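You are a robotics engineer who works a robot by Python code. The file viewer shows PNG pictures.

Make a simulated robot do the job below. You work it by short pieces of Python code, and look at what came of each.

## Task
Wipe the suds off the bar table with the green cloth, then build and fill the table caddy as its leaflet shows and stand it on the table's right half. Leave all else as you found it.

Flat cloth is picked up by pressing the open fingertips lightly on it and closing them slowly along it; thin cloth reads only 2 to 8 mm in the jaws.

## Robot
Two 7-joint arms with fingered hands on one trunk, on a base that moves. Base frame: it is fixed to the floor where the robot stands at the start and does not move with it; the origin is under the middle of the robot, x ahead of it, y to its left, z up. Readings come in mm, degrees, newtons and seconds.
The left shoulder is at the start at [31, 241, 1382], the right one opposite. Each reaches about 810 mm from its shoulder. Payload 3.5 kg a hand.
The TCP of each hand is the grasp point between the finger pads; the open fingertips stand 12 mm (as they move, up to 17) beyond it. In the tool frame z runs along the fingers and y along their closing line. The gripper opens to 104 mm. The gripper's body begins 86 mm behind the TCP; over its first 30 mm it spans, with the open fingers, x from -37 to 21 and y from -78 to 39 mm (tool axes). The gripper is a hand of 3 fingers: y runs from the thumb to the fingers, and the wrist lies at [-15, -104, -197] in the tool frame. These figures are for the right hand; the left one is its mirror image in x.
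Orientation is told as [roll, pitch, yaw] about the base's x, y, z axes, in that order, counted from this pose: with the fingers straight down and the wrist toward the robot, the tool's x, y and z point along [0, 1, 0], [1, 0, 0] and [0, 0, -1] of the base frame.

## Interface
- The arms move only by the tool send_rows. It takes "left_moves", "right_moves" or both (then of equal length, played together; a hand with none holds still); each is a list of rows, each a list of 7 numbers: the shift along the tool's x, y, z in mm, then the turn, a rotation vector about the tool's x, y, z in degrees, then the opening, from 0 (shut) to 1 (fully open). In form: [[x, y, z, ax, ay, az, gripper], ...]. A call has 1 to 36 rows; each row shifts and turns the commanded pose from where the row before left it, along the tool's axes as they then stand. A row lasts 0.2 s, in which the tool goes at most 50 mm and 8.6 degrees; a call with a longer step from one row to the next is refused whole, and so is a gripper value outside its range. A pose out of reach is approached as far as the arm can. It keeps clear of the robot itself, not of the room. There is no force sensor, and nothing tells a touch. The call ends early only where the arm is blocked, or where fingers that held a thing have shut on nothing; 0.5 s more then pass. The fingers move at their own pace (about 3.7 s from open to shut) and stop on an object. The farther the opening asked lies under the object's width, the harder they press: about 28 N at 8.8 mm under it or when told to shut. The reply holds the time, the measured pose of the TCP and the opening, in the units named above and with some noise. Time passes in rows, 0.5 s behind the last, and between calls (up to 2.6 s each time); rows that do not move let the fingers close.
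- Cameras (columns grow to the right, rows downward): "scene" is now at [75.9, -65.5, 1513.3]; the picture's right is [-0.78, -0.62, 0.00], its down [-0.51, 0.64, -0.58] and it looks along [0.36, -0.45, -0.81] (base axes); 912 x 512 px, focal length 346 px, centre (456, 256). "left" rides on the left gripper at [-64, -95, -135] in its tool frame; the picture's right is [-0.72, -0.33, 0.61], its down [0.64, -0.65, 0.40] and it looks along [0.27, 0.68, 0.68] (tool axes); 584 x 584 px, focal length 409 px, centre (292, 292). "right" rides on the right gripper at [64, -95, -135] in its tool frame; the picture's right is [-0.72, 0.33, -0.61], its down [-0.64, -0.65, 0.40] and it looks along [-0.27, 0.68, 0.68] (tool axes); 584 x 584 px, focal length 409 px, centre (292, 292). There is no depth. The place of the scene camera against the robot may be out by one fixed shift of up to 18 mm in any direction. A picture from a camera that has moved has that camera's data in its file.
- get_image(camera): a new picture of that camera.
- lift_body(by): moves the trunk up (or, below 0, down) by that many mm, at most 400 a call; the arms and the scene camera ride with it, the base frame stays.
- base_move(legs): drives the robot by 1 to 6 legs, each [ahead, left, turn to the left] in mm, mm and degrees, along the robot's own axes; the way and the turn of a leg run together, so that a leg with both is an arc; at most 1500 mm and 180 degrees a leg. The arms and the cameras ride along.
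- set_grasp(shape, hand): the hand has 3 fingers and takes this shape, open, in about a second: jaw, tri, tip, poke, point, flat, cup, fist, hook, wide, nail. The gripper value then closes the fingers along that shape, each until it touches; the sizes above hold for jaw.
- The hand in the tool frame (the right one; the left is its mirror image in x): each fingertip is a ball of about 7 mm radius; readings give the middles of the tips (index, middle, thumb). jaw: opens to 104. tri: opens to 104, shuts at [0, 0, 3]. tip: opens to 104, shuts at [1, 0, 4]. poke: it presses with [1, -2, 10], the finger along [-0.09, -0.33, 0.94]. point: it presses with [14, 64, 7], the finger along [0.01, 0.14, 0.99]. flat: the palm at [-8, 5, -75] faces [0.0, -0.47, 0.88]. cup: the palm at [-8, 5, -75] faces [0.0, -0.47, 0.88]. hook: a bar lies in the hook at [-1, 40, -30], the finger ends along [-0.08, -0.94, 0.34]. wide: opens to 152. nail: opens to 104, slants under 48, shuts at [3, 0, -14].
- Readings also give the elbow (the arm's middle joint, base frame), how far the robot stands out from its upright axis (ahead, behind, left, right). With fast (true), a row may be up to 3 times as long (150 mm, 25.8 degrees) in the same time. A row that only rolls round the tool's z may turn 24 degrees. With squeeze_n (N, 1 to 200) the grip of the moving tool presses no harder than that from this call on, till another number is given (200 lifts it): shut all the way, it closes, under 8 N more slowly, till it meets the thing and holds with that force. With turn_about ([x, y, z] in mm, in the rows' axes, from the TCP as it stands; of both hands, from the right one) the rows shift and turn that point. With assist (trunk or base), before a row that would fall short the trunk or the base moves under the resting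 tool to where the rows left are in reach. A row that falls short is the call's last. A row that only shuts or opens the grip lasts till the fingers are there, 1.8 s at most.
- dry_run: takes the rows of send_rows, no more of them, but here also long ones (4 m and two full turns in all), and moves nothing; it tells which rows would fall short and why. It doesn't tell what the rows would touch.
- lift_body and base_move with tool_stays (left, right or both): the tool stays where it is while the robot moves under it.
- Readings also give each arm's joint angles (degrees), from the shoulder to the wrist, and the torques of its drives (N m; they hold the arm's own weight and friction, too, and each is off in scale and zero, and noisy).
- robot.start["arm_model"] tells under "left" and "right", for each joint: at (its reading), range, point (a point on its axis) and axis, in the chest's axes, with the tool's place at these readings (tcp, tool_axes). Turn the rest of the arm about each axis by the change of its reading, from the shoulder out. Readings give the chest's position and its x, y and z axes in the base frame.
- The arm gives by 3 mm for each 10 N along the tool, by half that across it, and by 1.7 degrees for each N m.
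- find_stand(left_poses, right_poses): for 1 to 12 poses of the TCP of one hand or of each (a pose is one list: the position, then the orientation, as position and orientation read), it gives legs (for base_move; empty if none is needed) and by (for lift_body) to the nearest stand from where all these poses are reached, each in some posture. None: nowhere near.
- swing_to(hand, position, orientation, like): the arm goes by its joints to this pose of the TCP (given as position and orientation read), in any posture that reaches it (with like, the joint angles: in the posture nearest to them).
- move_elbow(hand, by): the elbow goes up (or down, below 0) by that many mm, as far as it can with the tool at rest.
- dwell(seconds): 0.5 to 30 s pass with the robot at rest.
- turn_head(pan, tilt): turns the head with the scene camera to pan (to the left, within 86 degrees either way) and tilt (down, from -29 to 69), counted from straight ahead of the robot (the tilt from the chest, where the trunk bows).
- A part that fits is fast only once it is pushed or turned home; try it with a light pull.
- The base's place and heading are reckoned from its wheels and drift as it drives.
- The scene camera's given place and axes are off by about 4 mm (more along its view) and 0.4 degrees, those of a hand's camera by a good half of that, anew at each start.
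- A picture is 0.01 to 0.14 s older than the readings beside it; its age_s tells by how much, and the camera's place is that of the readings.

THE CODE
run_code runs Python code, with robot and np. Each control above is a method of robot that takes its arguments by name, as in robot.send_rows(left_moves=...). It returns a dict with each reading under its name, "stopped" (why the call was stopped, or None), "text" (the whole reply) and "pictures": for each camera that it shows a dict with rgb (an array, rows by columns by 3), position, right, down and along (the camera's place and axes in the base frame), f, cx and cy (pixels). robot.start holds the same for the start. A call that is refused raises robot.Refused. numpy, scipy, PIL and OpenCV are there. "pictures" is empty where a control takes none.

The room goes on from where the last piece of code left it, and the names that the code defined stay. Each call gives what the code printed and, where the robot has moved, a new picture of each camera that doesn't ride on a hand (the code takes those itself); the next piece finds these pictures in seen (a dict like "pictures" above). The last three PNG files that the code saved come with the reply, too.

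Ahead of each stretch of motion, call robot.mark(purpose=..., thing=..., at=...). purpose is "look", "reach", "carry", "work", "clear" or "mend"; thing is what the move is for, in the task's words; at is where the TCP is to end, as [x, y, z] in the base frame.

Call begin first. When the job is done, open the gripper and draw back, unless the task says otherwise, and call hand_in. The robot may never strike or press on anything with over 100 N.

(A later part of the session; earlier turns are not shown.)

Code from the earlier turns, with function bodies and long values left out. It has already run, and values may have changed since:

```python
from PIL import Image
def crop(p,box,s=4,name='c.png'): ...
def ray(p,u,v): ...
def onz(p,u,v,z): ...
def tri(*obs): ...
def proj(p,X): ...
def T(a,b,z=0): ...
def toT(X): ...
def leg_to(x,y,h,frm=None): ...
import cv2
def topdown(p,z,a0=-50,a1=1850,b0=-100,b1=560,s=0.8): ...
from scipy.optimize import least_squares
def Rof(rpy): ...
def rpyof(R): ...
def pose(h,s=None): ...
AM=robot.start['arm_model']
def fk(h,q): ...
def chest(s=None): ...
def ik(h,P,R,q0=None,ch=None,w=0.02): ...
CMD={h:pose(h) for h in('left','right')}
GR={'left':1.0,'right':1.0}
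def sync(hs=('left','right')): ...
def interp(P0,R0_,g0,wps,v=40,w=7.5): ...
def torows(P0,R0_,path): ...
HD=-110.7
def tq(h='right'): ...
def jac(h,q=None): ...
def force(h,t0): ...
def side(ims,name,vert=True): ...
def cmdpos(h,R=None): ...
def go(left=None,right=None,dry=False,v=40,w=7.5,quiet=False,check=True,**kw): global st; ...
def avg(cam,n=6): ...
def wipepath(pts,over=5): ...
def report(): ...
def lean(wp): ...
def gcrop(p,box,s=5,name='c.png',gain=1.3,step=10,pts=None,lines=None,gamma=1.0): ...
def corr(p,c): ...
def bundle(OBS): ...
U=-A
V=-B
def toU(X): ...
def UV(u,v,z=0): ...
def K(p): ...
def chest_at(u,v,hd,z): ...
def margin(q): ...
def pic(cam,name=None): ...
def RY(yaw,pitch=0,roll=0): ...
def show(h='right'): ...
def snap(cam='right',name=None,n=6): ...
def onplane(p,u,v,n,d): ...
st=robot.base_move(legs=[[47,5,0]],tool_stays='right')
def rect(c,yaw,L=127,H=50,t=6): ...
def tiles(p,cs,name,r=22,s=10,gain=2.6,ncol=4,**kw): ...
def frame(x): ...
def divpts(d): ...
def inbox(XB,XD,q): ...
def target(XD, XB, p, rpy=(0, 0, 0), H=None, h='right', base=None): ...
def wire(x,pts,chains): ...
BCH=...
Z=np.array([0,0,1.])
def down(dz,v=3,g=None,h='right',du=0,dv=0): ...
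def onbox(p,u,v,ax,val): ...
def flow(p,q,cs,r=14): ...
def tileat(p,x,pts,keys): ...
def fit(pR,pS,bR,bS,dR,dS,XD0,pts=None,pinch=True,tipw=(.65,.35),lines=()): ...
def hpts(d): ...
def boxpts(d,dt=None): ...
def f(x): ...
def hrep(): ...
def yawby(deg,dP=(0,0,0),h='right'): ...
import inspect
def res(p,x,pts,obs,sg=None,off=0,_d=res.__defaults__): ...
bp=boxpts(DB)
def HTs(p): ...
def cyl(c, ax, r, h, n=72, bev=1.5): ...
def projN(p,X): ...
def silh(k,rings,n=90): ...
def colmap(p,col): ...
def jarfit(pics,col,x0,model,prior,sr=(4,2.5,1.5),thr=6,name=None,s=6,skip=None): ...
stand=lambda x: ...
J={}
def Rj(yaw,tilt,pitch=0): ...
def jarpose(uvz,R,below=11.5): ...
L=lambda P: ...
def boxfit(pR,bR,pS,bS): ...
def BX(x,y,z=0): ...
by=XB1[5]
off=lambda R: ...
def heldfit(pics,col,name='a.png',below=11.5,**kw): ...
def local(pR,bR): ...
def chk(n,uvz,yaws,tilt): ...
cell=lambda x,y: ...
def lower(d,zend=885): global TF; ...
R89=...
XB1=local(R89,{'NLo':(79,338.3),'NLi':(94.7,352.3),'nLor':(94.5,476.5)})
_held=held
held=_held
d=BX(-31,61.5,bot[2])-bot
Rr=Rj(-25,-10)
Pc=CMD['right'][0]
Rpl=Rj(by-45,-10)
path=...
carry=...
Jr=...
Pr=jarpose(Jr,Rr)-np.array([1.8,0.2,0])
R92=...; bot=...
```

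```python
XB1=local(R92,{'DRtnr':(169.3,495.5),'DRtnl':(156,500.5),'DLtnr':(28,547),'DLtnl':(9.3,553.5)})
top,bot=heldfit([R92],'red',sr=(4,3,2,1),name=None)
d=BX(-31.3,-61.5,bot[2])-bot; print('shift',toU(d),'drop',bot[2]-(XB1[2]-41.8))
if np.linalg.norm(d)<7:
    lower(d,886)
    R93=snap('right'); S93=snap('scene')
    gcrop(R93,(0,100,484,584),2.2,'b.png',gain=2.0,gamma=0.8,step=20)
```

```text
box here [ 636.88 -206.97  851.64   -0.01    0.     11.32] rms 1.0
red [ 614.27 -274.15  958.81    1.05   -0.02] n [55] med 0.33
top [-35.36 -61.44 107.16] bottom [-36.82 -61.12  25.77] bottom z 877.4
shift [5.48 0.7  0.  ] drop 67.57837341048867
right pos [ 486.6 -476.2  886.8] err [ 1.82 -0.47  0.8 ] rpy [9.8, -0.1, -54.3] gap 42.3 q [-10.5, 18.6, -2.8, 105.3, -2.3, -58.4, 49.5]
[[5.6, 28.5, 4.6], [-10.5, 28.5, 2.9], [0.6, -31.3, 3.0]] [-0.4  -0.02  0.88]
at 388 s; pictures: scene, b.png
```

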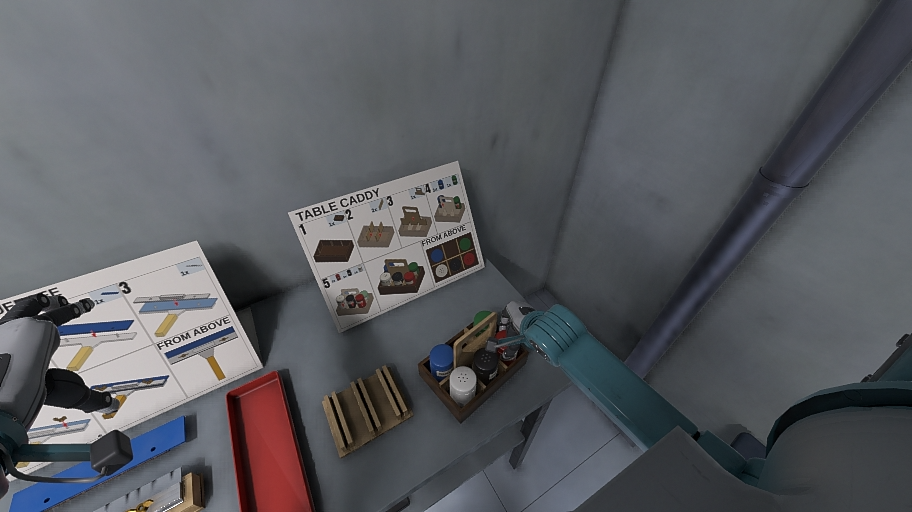

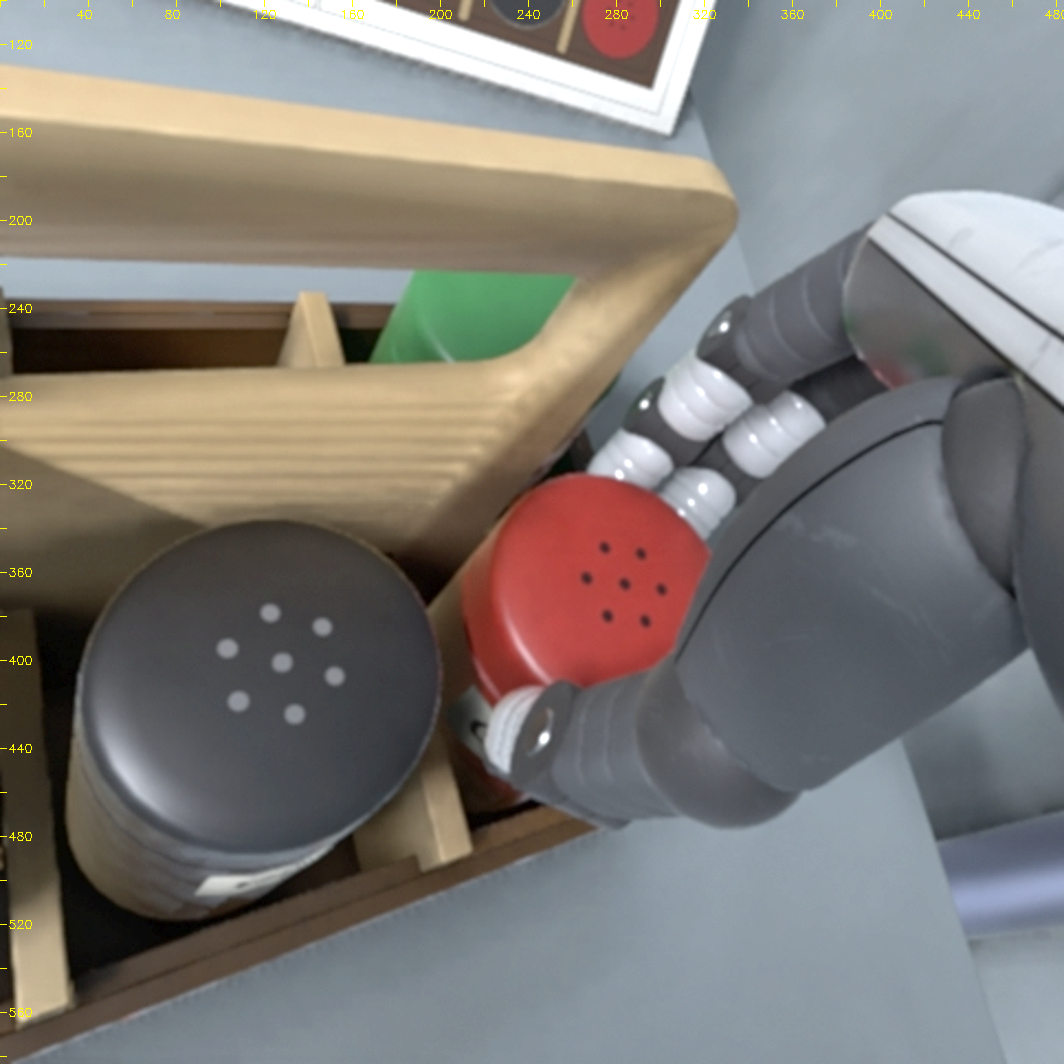

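```python
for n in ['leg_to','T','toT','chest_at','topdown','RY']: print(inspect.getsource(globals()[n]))
x,y,hd=st['robot x, y, heading']; print('robot in table frame',toT(np.array([x,y,0])),hd,'bench frame',toU(np.array([x,y,0])))
print('UV(-620,90)',toT(UV(-620,90,0)),'caddy',toT(BX(0,0,0)),'bench corner',toT(UV(508,-422,0)),'pipe',toT(UV(575,-950,0)))
print(AM['right']['range']); print(robot.start['text'])
import os; print([f for f in os.listdir('.') if f.endswith('png')])
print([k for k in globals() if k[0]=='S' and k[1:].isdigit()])
```

```text
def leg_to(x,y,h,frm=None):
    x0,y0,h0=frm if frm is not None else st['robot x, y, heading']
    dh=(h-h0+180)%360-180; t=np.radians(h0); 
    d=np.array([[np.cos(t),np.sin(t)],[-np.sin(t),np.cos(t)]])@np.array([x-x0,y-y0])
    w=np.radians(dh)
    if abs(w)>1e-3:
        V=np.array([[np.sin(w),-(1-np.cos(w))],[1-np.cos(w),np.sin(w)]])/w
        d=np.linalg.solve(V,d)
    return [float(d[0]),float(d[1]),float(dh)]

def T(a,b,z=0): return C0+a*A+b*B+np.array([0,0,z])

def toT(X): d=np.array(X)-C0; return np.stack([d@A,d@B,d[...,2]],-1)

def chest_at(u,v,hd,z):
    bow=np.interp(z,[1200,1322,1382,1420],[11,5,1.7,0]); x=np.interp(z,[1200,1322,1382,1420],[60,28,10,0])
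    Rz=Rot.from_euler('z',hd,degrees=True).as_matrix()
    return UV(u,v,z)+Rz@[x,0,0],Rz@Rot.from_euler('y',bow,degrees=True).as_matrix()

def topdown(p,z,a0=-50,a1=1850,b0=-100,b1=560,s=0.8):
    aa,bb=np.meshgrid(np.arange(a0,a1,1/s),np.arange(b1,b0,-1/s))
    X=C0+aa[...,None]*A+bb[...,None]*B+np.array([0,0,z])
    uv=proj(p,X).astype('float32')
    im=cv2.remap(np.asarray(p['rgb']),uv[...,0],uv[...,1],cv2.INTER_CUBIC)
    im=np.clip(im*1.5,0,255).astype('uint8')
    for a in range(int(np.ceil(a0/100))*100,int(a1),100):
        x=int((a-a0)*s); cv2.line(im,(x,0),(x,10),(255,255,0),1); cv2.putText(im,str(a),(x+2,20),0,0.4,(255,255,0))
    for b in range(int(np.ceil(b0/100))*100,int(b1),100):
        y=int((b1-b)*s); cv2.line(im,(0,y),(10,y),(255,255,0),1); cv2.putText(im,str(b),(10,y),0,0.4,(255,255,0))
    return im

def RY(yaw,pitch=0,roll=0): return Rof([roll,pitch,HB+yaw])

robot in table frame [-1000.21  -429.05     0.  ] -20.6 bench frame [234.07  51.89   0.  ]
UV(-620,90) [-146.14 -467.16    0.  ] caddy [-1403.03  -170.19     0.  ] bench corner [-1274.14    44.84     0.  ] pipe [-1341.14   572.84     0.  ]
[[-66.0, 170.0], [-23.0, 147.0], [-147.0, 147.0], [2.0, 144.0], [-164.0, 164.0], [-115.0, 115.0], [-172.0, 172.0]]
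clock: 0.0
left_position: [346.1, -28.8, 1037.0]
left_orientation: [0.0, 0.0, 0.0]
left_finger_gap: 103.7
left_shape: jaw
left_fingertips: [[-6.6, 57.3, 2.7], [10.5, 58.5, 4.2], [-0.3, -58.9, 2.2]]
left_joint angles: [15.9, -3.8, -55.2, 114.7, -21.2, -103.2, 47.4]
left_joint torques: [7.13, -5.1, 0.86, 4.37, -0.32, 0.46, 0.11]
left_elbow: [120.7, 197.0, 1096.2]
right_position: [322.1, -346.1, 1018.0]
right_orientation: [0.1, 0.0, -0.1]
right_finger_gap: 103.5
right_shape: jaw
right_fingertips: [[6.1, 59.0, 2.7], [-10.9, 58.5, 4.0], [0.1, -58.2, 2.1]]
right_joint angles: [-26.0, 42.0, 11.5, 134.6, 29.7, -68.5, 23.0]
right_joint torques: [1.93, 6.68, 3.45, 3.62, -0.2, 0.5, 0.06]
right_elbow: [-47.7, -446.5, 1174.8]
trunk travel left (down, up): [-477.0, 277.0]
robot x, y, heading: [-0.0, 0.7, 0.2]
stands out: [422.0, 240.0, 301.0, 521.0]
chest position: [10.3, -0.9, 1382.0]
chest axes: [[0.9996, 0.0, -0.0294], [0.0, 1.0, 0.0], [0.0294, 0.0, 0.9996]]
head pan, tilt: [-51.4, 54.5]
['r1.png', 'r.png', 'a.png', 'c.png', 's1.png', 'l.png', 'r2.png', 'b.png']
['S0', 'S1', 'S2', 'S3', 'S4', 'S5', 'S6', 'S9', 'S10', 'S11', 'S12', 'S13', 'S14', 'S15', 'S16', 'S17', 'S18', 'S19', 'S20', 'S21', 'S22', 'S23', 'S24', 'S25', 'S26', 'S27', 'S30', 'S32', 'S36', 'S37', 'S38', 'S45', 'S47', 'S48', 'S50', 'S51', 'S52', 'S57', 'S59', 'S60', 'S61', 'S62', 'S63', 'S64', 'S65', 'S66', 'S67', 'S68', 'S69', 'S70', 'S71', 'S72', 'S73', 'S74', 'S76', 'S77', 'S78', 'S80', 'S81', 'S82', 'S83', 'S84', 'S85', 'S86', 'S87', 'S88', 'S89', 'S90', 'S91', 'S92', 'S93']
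at 388 s; pictures: none, as the robot has not moved
```

```python
ims=[]
for k in ['S0','S1','S2','S3','S4','S5','S6','S9','S10','S11','S12','S13','S14','S15','S16','S17','S18','S19','S20','S21','S22','S23','S24','S25']:
    p=globals()[k]
    try:
        im=cv2.resize(np.clip(np.asarray(p['rgb'])*1.4,0,255).astype('uint8'),(456,256)); cv2.putText(im,k+' '+str(toT(p['position']).round()),(5,18),0,0.55,(255,255,0),2); ims.append(im)
    except Exception as e: print(k,e)
while len(ims)%4: ims.append(ims[0]*0)
side([np.concatenate(ims[i:i+4],1) for i in range(0,len(ims),4)],'a.png')
```

```text
at 388 s; pictures: a.png
```

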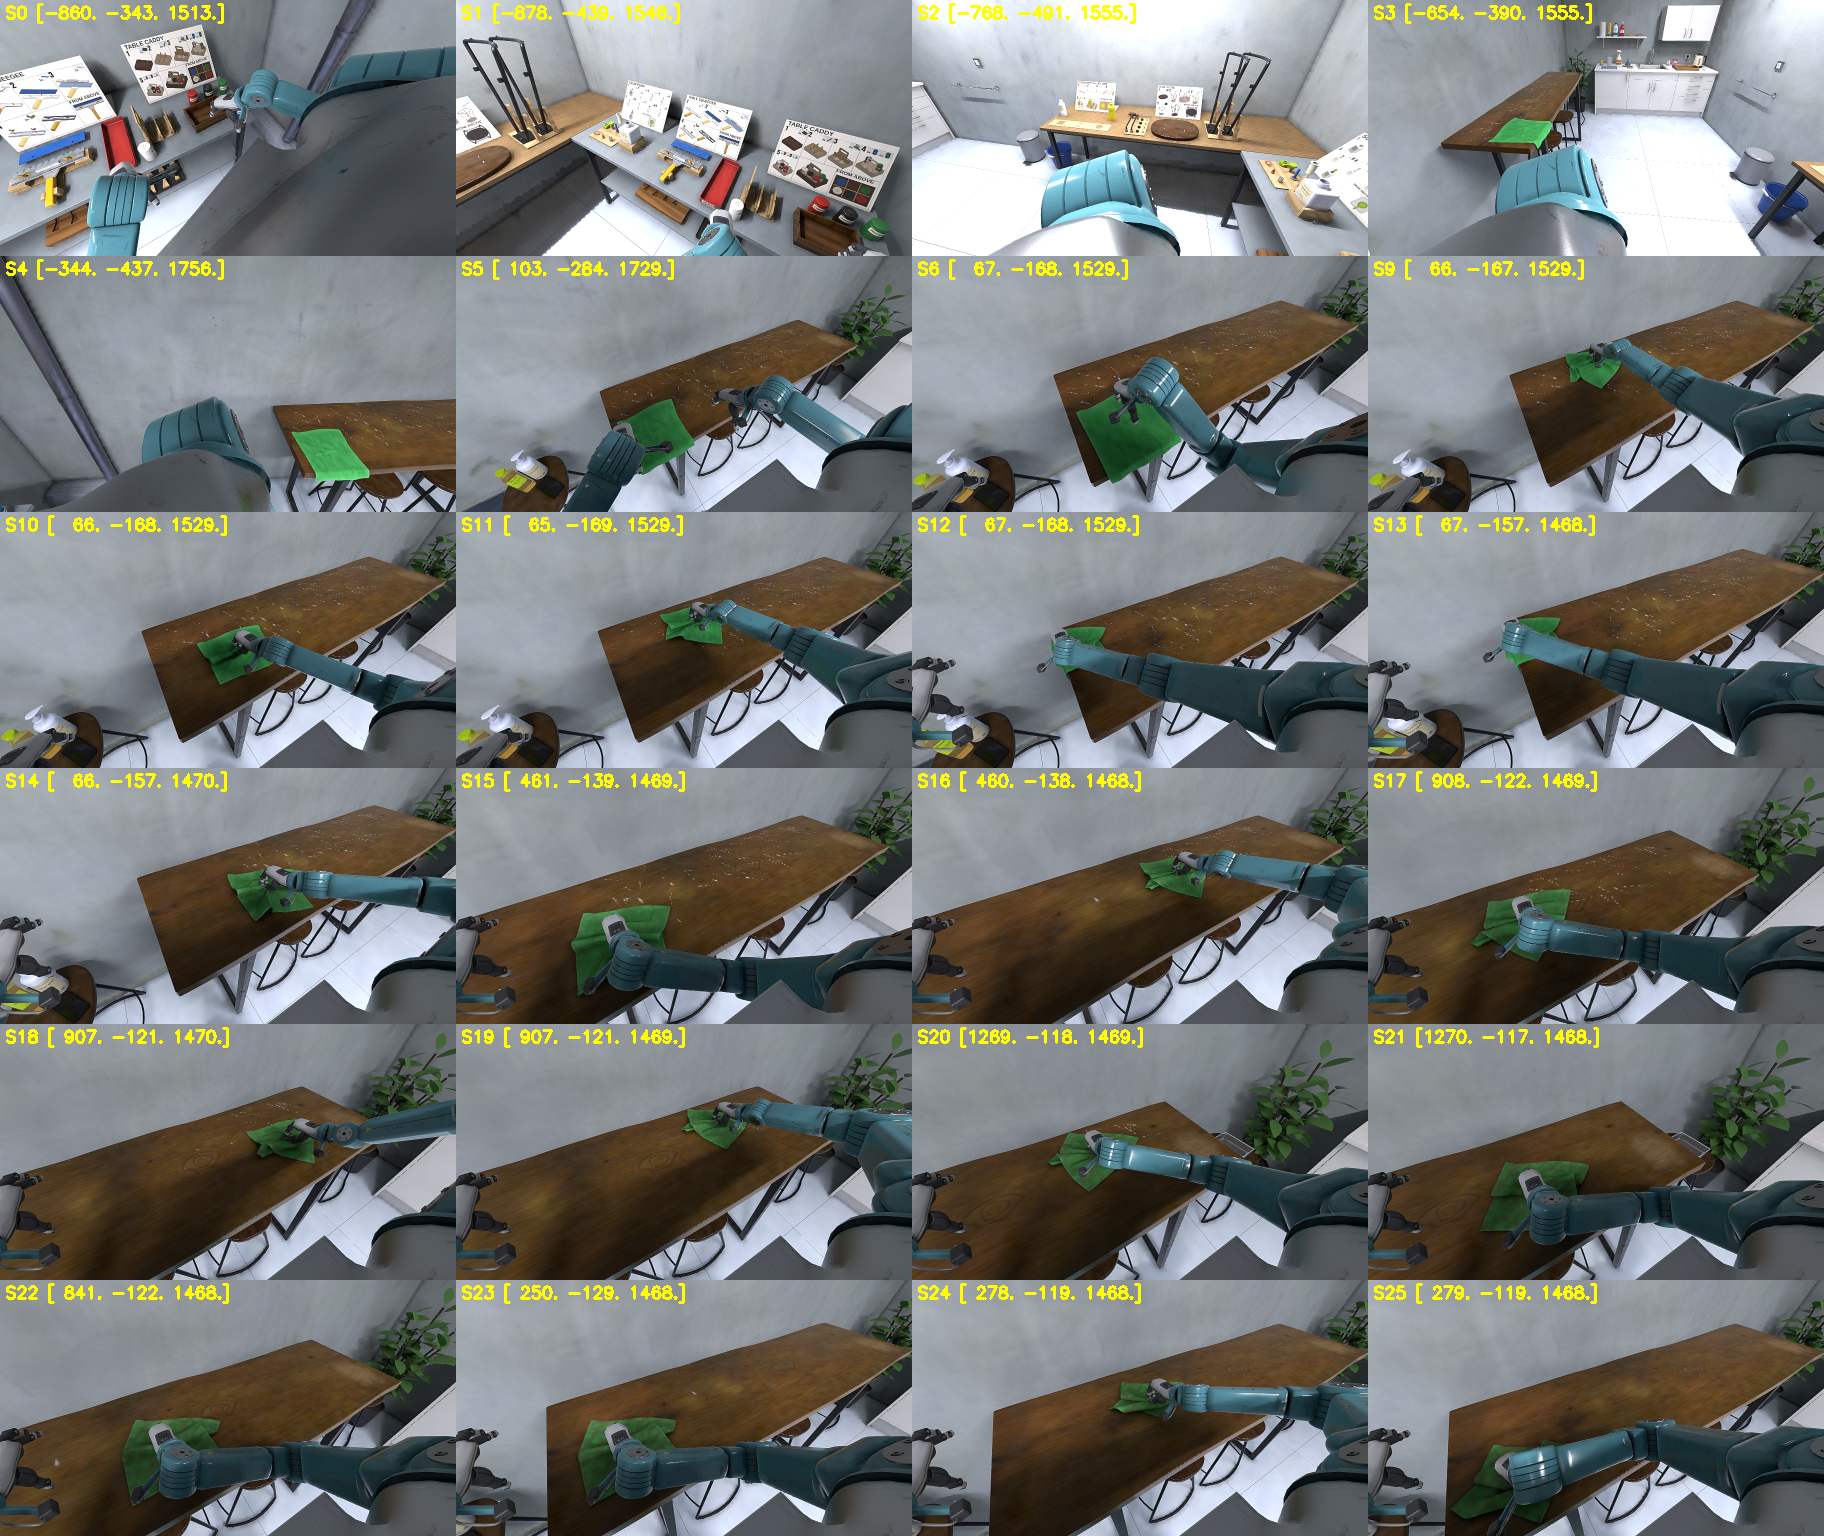

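```python
XB1=np.array([636.3,-206.3,853.5,0,0,11.4]); by=11.4; Rh=Rj(by,0); Pc=CMD['right'][0]
Ph=BX(-1,1,943)
path=[(Pc+28*Z-2*U-2*V,None,0.52,14),(BX(-14,-94,943),Rj(by-8,-2),0.45,25),(BX(-1,-70,943),Rh,0.4,20),(Ph,None,0.3,22)]
if go(right=path+[(Ph+70*Z,None,None)],dry=True):
    robot.mark(purpose='clear',thing='red chilli shaker',at=L(path[0][0]))
    go(right=[(None,None,0.52)])
    robot.mark(purpose='reach',thing='table caddy',at=L(Ph))
    go(right=path)
    R94=snap('right'); S94=snap('scene'); show('right'); print(st['right_fingertips'])
    gcrop(K(R94),(0,0,584,584),2,'b.png',gain=1.8,gamma=0.8,step=20,lines=wire(XB1,bp,BCH),pts=[pose('right')[0]-3.5*Z])
    gcrop(S94,(400,270,570,430),6,'c.png',gain=1.5,gamma=0.8)
```

```text
17 rows (step 1 ) ['every row is in reach']
right pos [ 486.2 -474.6  885.6] err [ 1.42  1.13 -0.4 ] rpy [9.8, -0.1, -54.3] gap 53.5 q [-10.5, 18.5, -2.9, 105.1, -2.4, -58.3, 49.5]
right pos [ 520.8 -414.8  941.9] err [-0.68  1.95 -1.1 ] rpy [-0.3, 0.2, -9.3] gap 29.3 q [-0.3, 35.5, -19.1, 112.7, 21.1, -61.2, 18.9]
   right uv [ 633.8  -203.93  941.9 ] cmd [ 635.12 -205.52  943.  ] rpy [-0.3  0.2 11.4] elbow [ 279.94 -358.06 1133.4 ]
[[5.5, 21.4, 4.4], [-10.6, 22.4, 3.8], [0.0, -20.8, 2.7]]
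at 392 s; pictures: scene, b.png, c.png
```

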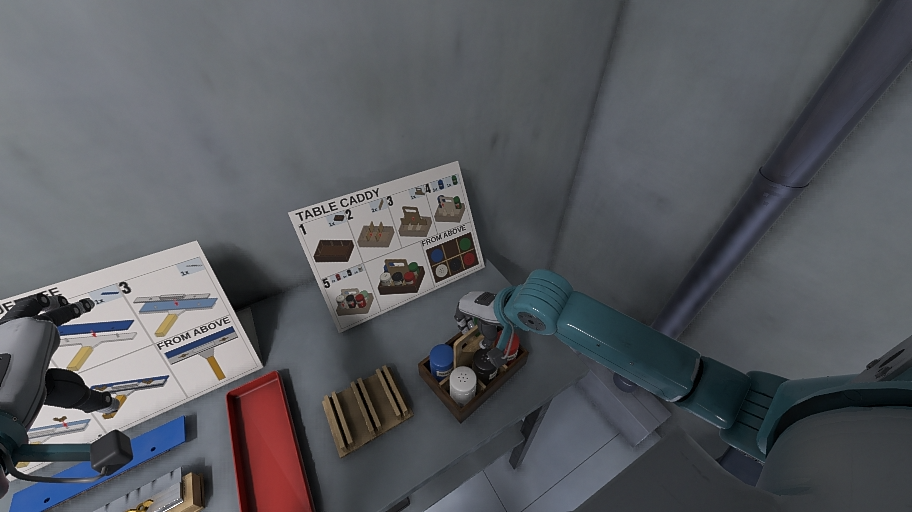

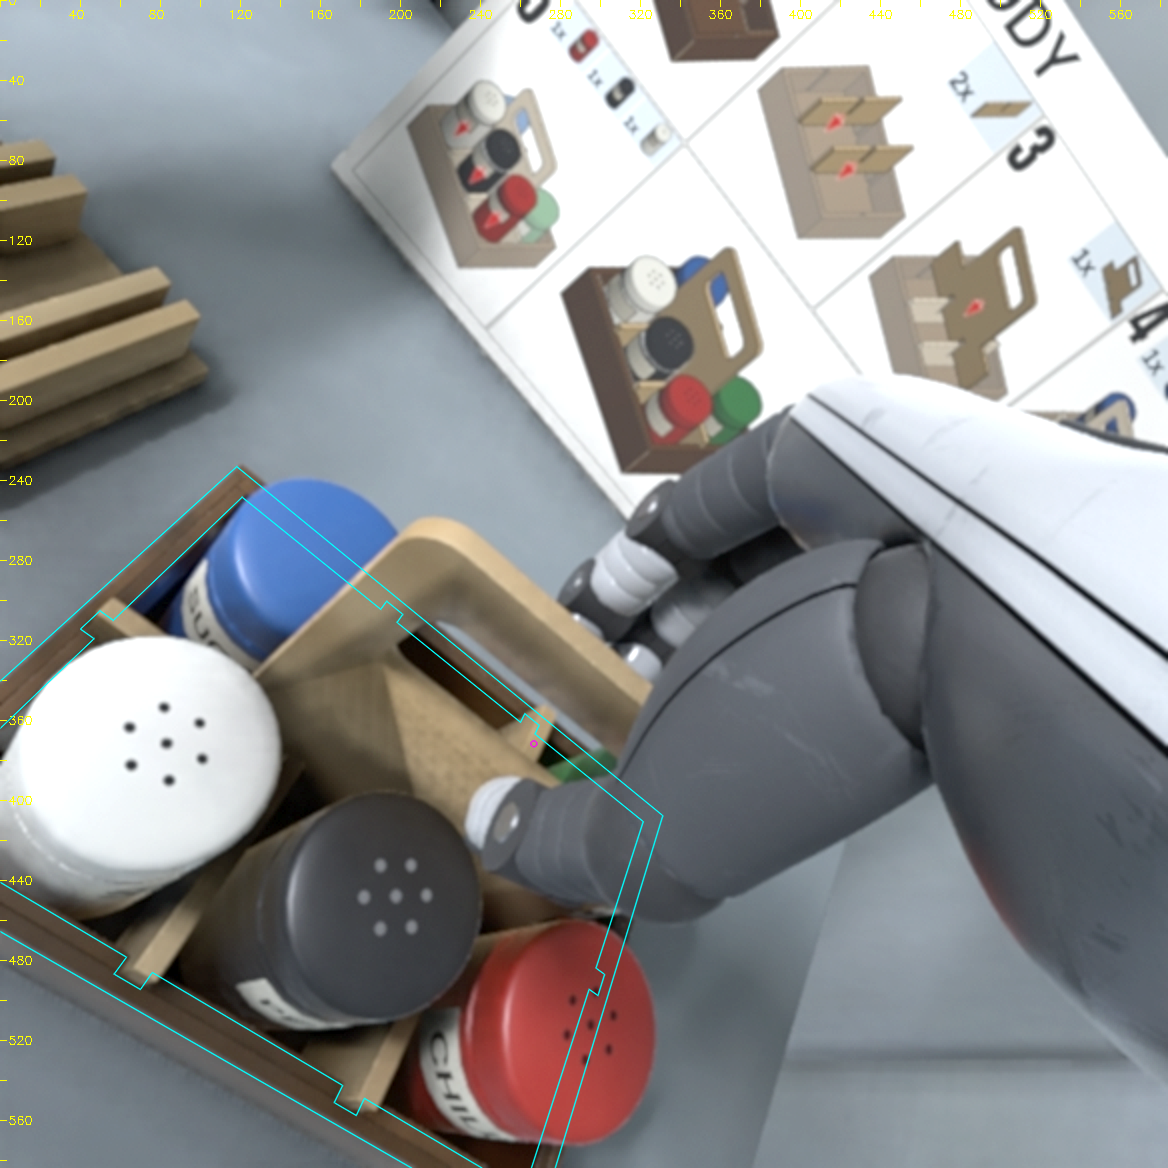

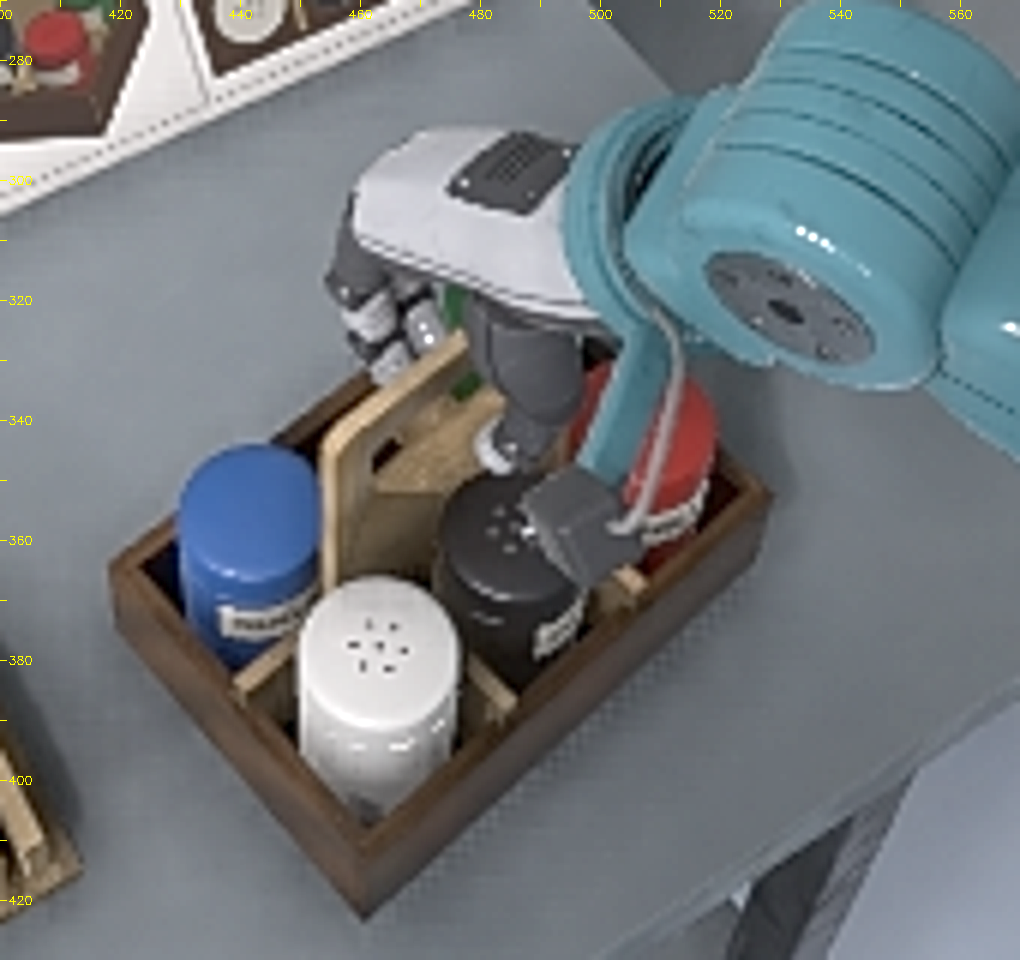

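```python
Ph=BX(2,-1.5,943)
go(right=[(Ph,None,0.12,2),(None,None,0)],squeeze_n=200); print(st['right_fingertips'])
TF=np.array(st['right_joint torques']); R95=snap('right')
robot.mark(purpose='carry',thing='table caddy',at=L(T(1350,240,1146)))
go(right=[(Ph+18*Z,None,0,3),(Ph+42*Z,None,0,8)]); print(st['right_fingertips'],toU(force('right',TF)))
R96=snap('right'); S96=snap('scene'); show('right')
side([gcrop(p,(0,184,400,584),2.2,None,gain=1.8,gamma=0.8,step=20) for p in(R95,R96)],'b.png',False)
gcrop(S96,(400,260,570,430),6,'c.png',gain=1.5,gamma=0.8)
```

```text
right pos [ 524.4 -418.9  941.8] err [ 0.37  0.8  -1.2 ] rpy [-0.3, 0.2, -9.3] gap 0.0 q [0.4, 35.6, -19.1, 111.8, 21.7, -61.0, 18.5]
[[6.2, 3.3, 3.4], [-11.1, 2.4, 1.9], [0.1, -5.5, 2.1]]
right pos [ 524.  -421.3  984.5] err [-0.03 -1.6  -0.5 ] rpy [-0.4, 0.2, -9.3] gap 0.0 q [2.2, 37.9, -17.1, 118.5, 24.7, -68.3, 20.0]
[[6.1, 1.8, 3.9], [-8.6, -0.1, 2.0], [0.2, -2.8, 0.8]] [ 1.29  0.41 -7.89]
   right uv [ 639.09 -208.88  984.5 ] cmd [ 638.56 -207.38  985.  ] rpy [-0.4  0.2 11.4] elbow [ 295.09 -365.06 1143.5 ]
at 397 s; pictures: scene, b.png, c.png
```

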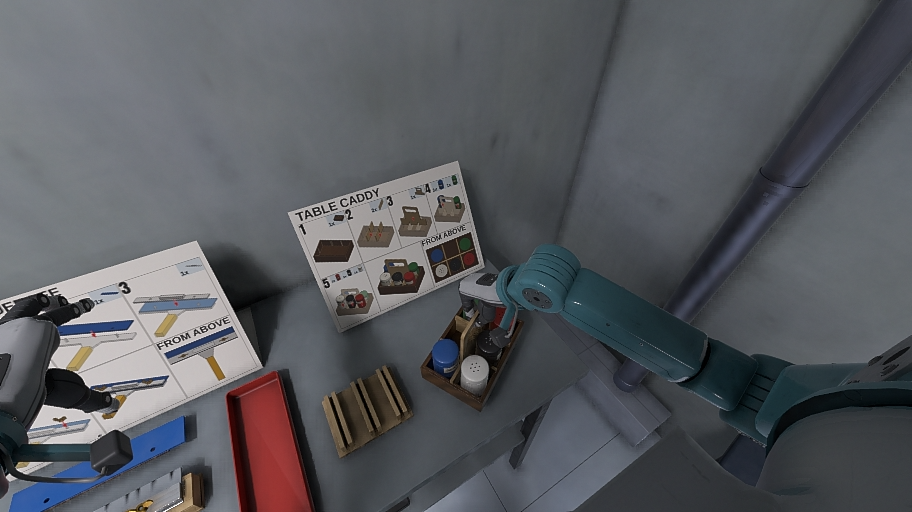

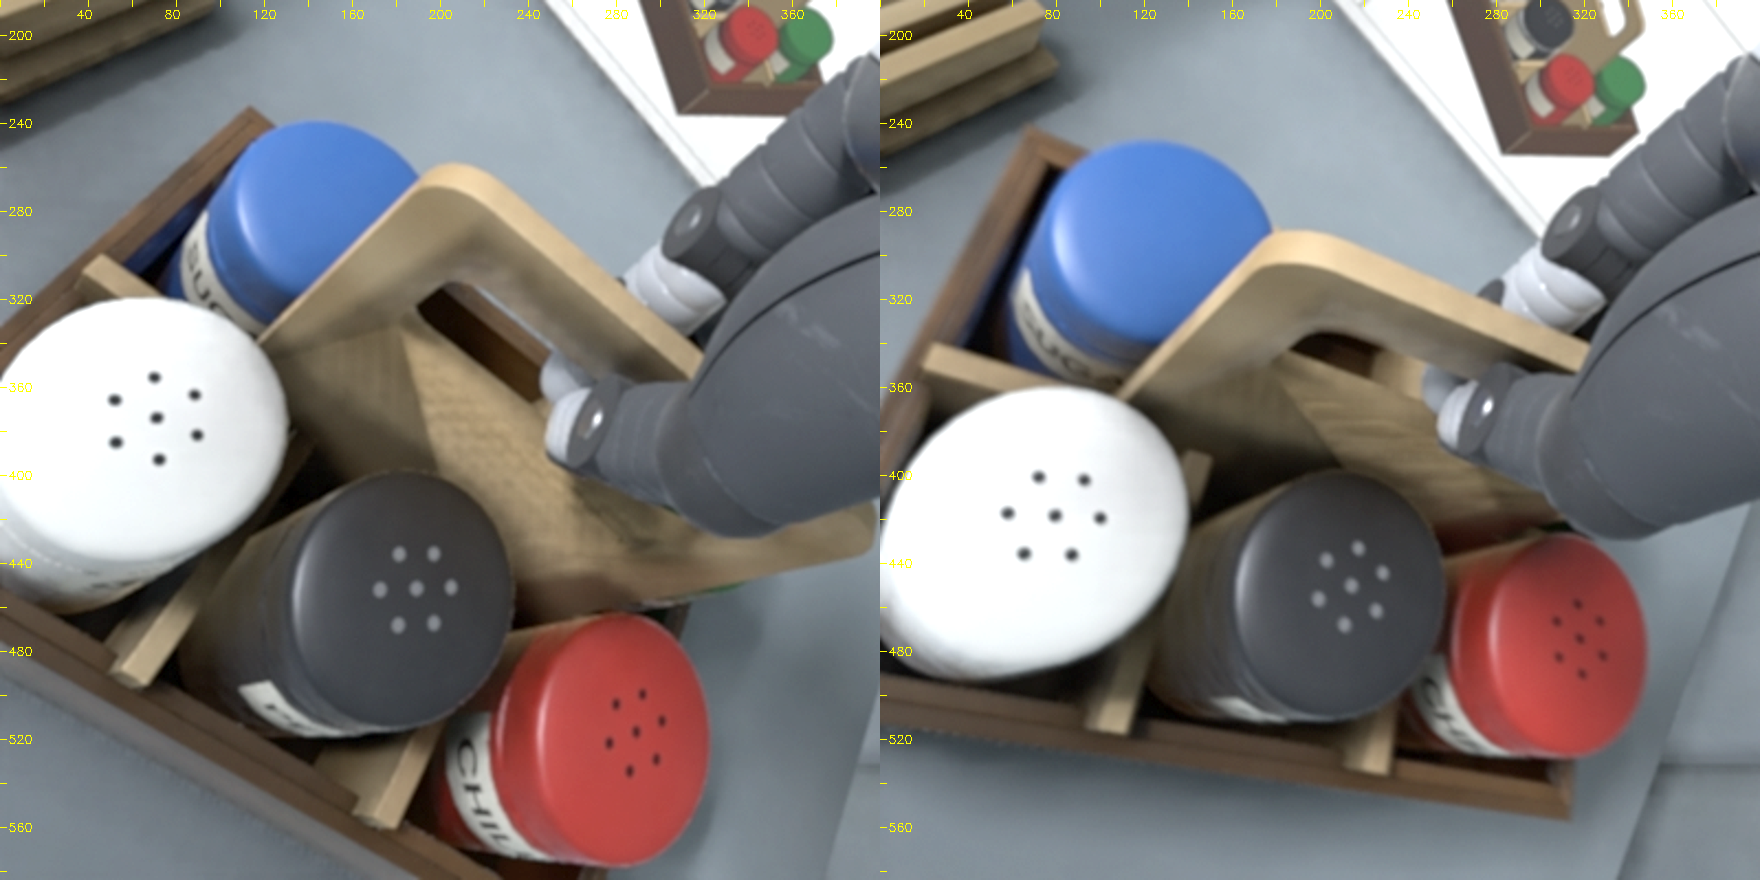

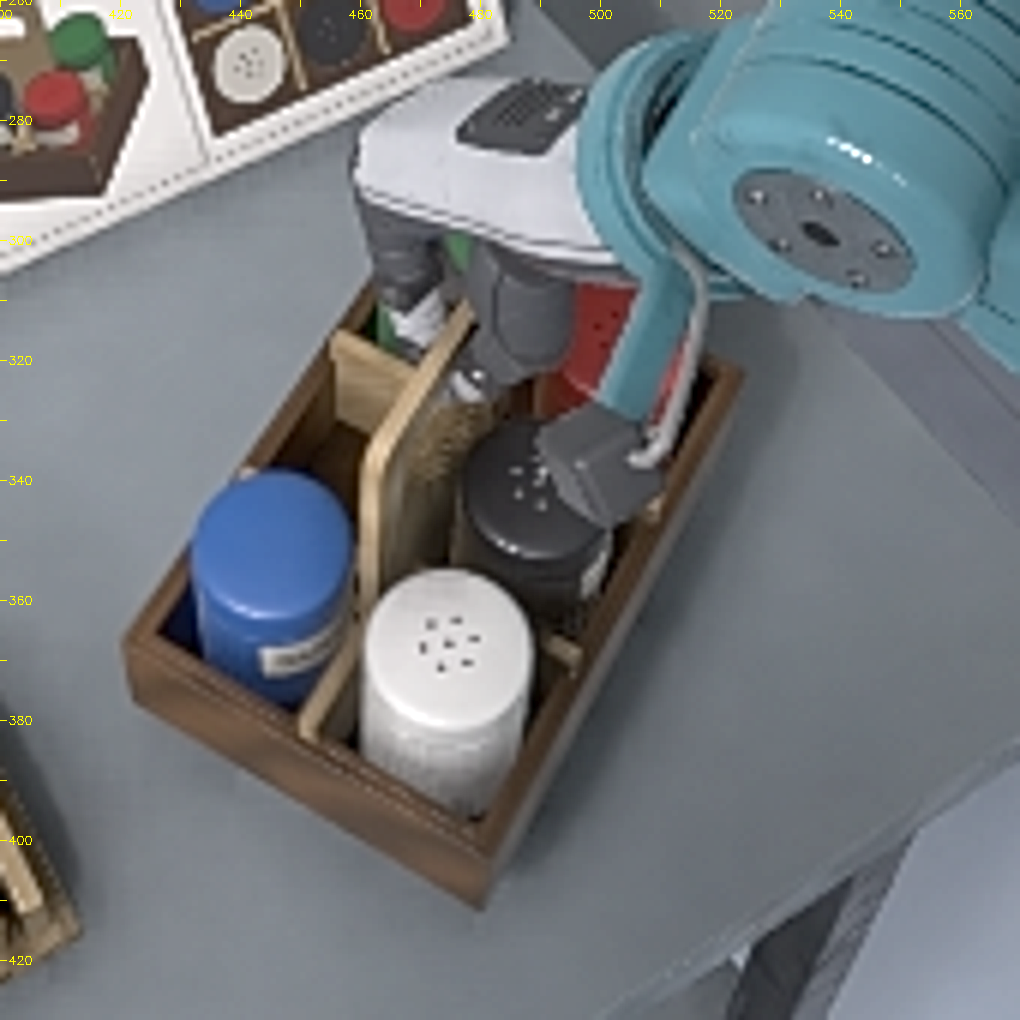

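```python
def freefit(pR,bR,pS,bS,x0):
    kR,kS=K(pR),K(pS)
    f=lambda x: np.r_[res(kR,x[:6],bp,bR,1.0),res(kS,x[:6],bp,bS,0.5,x[6:]),x[6:]/1.0]
    s=least_squares(f,np.r_[x0,0,0]); print('box',s.x,'rms',np.sqrt(np.mean(s.fun**2)).round(2)); return s.x[:6]
XC=freefit(R96,{'FLo':(68,241),'NRo':(314.5,556.5),'DLtnl':(93.5,514.5),'DLtnr':(112.5,516),'DRtnl':(212.5,533),'DRtnr':(229.5,535)},S96,{'FLo':(420.5,366.7),'NLo':(481,402),'NLb':(480.2,411.7),'NRo':(524,322.3)},[640,-208,880,0,0,33])
R97=snap('right'); print(flow(R96,R97,[(68,241),(314,556),(103,515),(220,533),(80,418)],r=8))
```

```text
box [ 646.08 -208.22  897.18   -3.86   -3.     28.88    1.1    -1.03] rms 2.07
[[-1.37 -0.01]
 [-1.24 -3.06]
 [-0.45  0.12]
 [-0.82 -1.76]
 [-0.97  0.9 ]]
at 398 s; pictures: none, as the robot has not moved
```

```python
st=robot.lift_body(by=225); sync(); print(st['stopped'],pose('right')[0],st['right_fingertips'],GR)
R98=snap('right'); gcrop(R98,(0,184,400,584),2,'b.png',gain=1.8,gamma=0.8,step=20)
W1=T(60,-500); W2=T(1090,-375)
l1=leg_to(W1[0],W1[1],-65); l2=leg_to(W2[0],W2[1],HD,frm=(W1[0],W1[1],-65)); print(l1,l2)
def trace(frm,leg,n=6):
    x,y,h=frm; o=[]
    for i in range(n*20):
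        t=np.radians(h+leg[2]/(n*40)); x+=(leg[0]*np.cos(t)-leg[1]*np.sin(t))/(n*20); y+=(leg[0]*np.sin(t)+leg[1]*np.cos(t))/(n*20); h+=leg[2]/(n*20)
        if i%20==19:
            t=np.radians(h); c=np.array([x+405*np.cos(t)+260*np.sin(t),y+405*np.sin(t)-260*np.cos(t),0]); print(toT([x,y,0]).round(),round(h),'caddy',toT(c).round())
    return x,y,h
trace(trace(st['robot x, y, heading'],l1),l2)
```

```text
None [ 525.5 -418.9 1208.9] [[6.1, 1.8, 3.9], [-8.6, -0.1, 2.0], [-0.1, -1.8, 1.5]] {'left': 1.0, 'right': 0.0}
[-1034.707082351702, -341.62183760792163, -44.400000000000006] [-292.4702984297814, -1024.6567083884436, -45.69999999999999]
[-825. -383.    0.] -28 caddy [-1193.   -74.     0.]
[-645. -360.    0.] -35 caddy [-970.   -6.    0.]
[-463. -361.    0.] -43 caddy [-741.   33.    0.]
[-283. -384.    0.] -50 caddy [-508.   41.    0.]
[-108. -431.    0.] -58 caddy [-276.   20.    0.]
[  60. -500.    0.] -65 caddy [-48. -31.   0.]
[ 220. -422.    0.] -73 caddy [174.  57.   0.]
[ 388. -366.    0.] -80 caddy [407. 114.   0.]
[ 562. -333.    0.] -88 caddy [645. 141.   0.]
[ 740. -324.    0.] -95 caddy [884. 135.   0.]
[ 916. -338.    0.] -103 caddy [1121.   98.    0.]
[1090. -375.    0.] -111 caddy [1350.   30.    0.]
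at 402 s; pictures: scene, b.png
```

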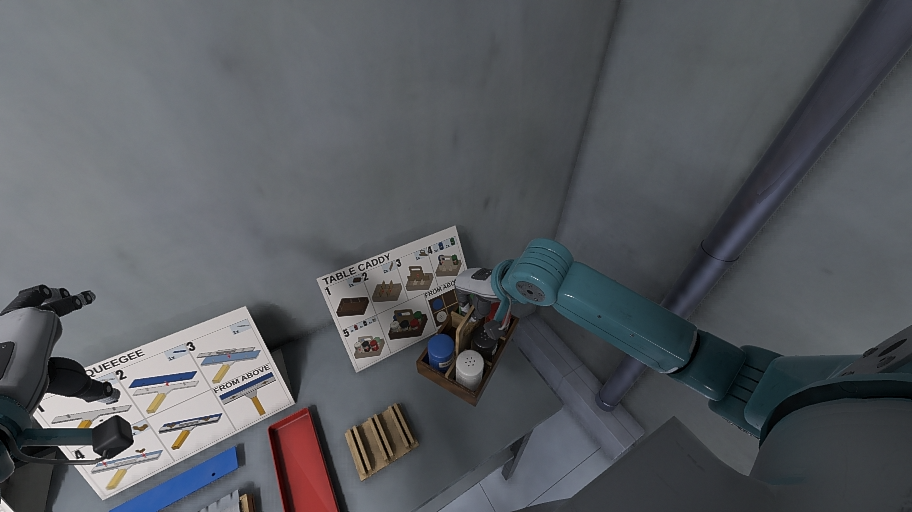

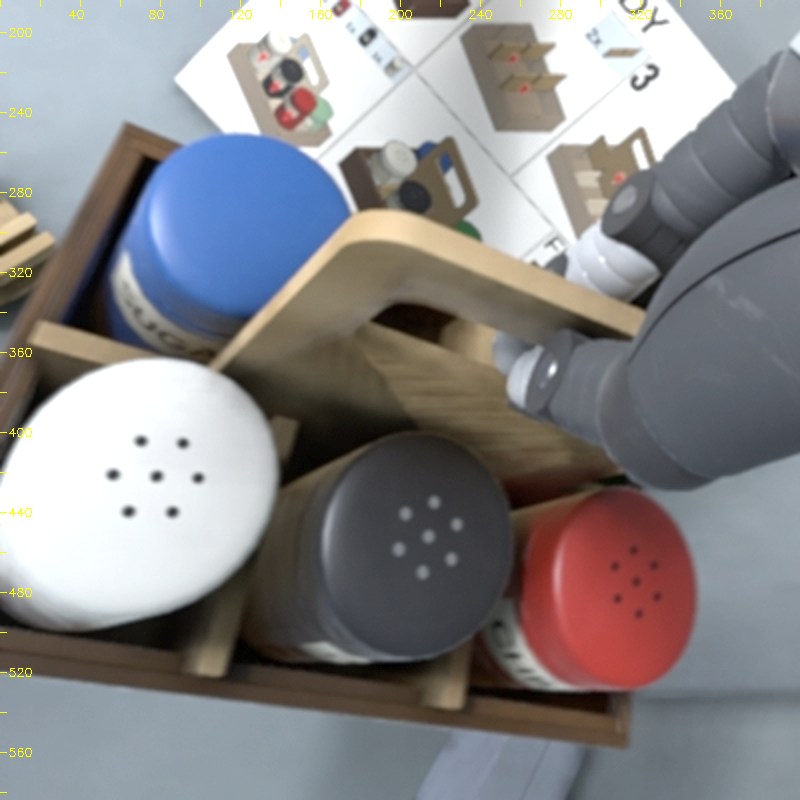

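```python
st=robot.base_move(legs=[l1]); sync(); x,y,hd=st['robot x, y, heading']; print(st['stopped'],toT([x,y,0]),hd,toT(pose('right')[0]),st['right_fingertips'])
R99=snap('right'); S99=snap('scene'); gcrop(R99,(0,0,584,584),1.5,'b.png',gain=1.8,gamma=0.8,step=20)
Image.fromarray(topdown(K(S99),1001)).save('a.png')
```

```text
None [  51.24 -512.15    0.  ] -65.8 [ -48.59  -41.45 1209.4 ] [[6.1, 1.8, 3.9], [-8.6, -0.1, 2.0], [-0.1, -1.8, 1.5]]
at 409 s; pictures: scene, b.png, a.png
```

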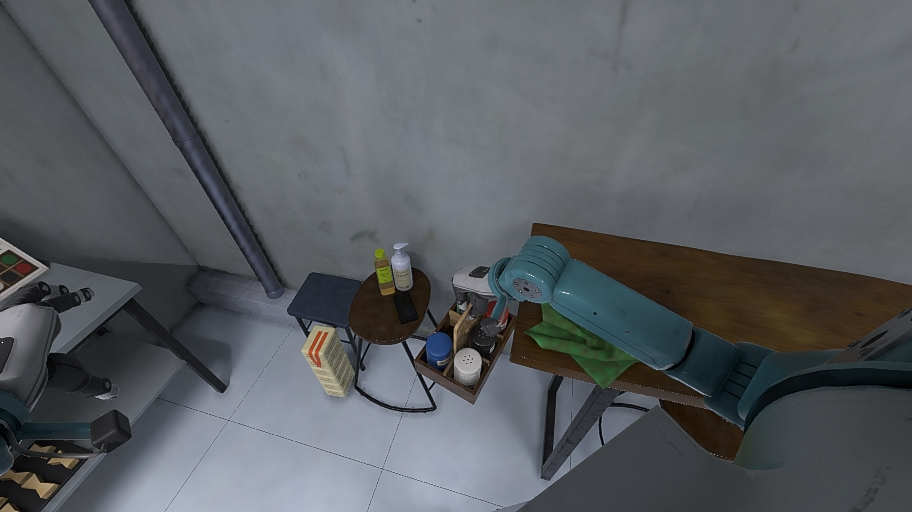

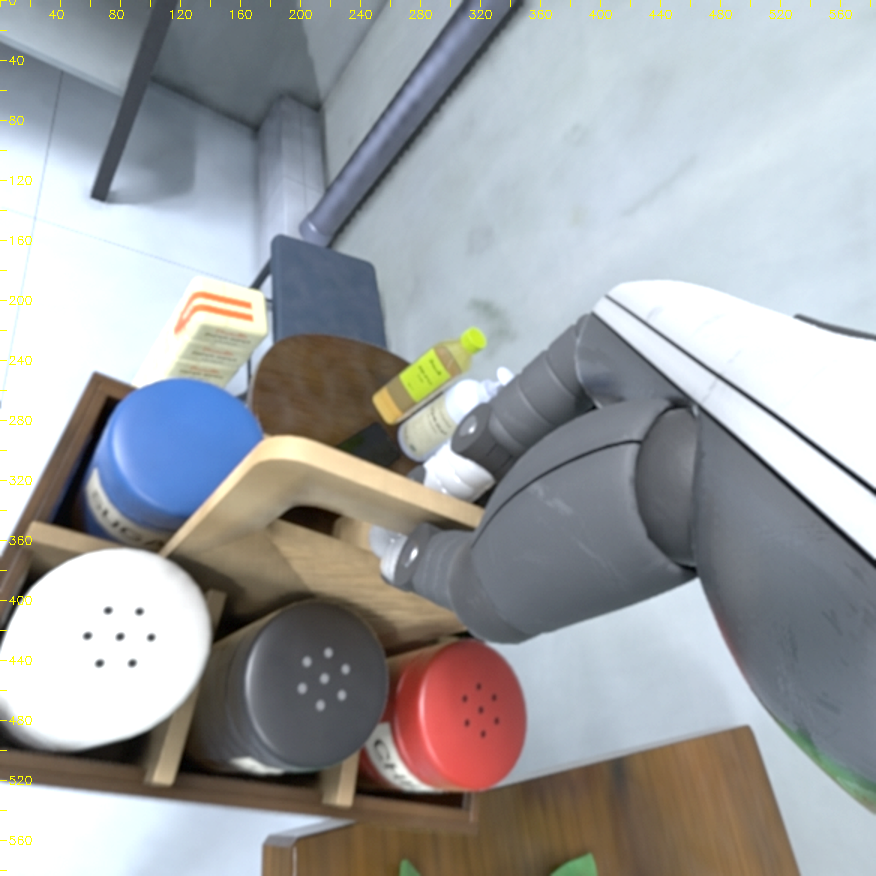

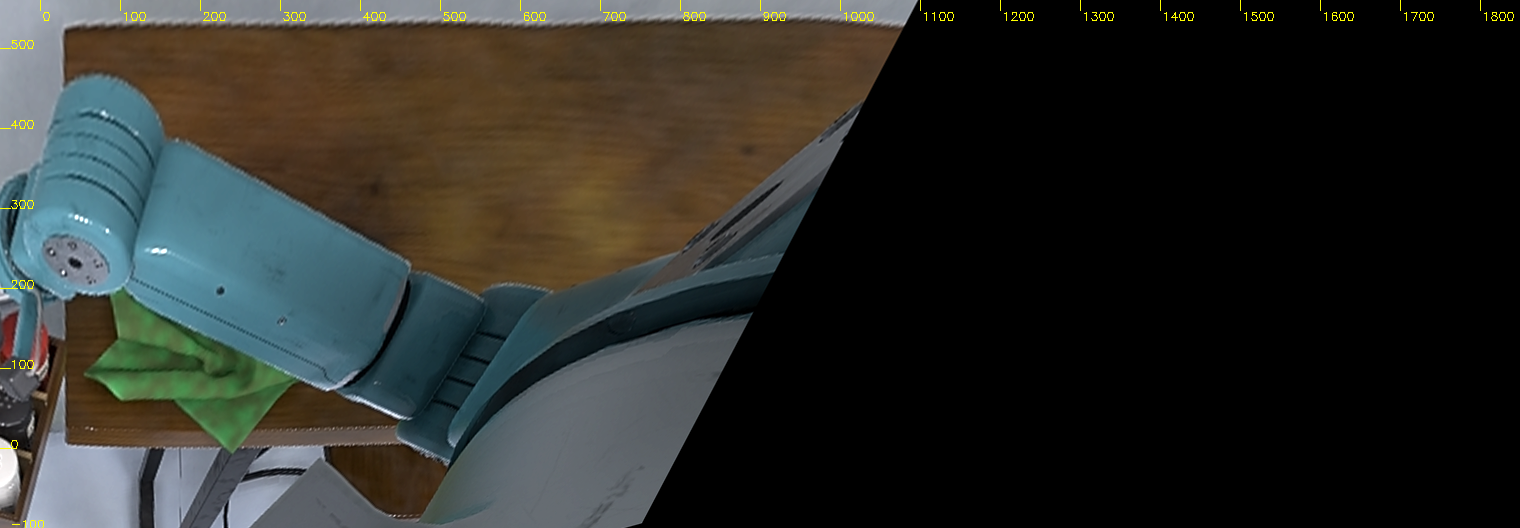

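```python
ims=[]
for k in ['S26','S27','S99']:
    p=globals()[k]; p=dict(p); p.setdefault('cam','scene'); print(k,toT(K(p)['position']).round()); ims.append(topdown(K(p),1001,0,420,-60,400,1.4))
side(ims,'a.png',False)
```

```text
S26 [ 278. -124. 1453.]
S27 [ 277. -124. 1452.]
S99 [  15. -406. 1739.]
at 409 s; pictures: a.png
```

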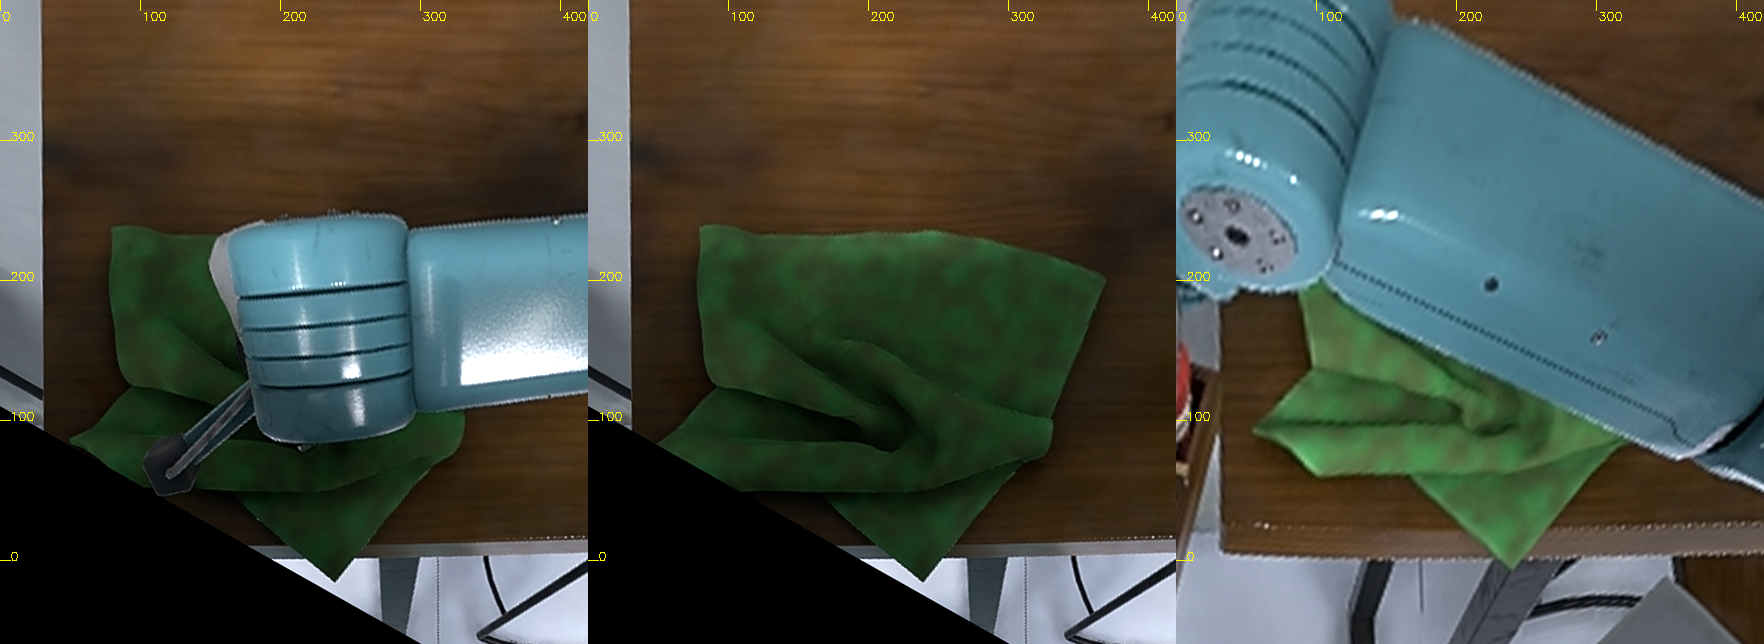

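```python
W2=T(1100,-360); l2=leg_to(W2[0],W2[1],HD)
st=robot.base_move(legs=[l2]); sync(); x,y,hd=st['robot x, y, heading']; print(st['stopped'],toT([x,y,0]),hd,toT(pose('right')[0]),st['right_fingertips'],st['right_orientation'])
R100=snap('right'); S100=snap('scene'); gcrop(R100,(0,0,584,584),2,'b.png',gain=1.8,gamma=0.8,step=20)
Image.fromarray(topdown(K(S100),1001,a1=1950)).save('a.png')
gcrop(S100,(400,260,570,430),6,'c.png',gain=1.7,gamma=0.8)
```

```text
None [1097.22 -347.38    0.  ] -110.8 [1353.42   59.55 1209.3 ] [[6.1, 1.8, 3.9], [-8.6, -0.1, 2.0], [-0.1, -1.8, 1.5]] [0.0, 0.1, -99.2]
at 415 s; pictures: scene, b.png, a.png, c.png
```

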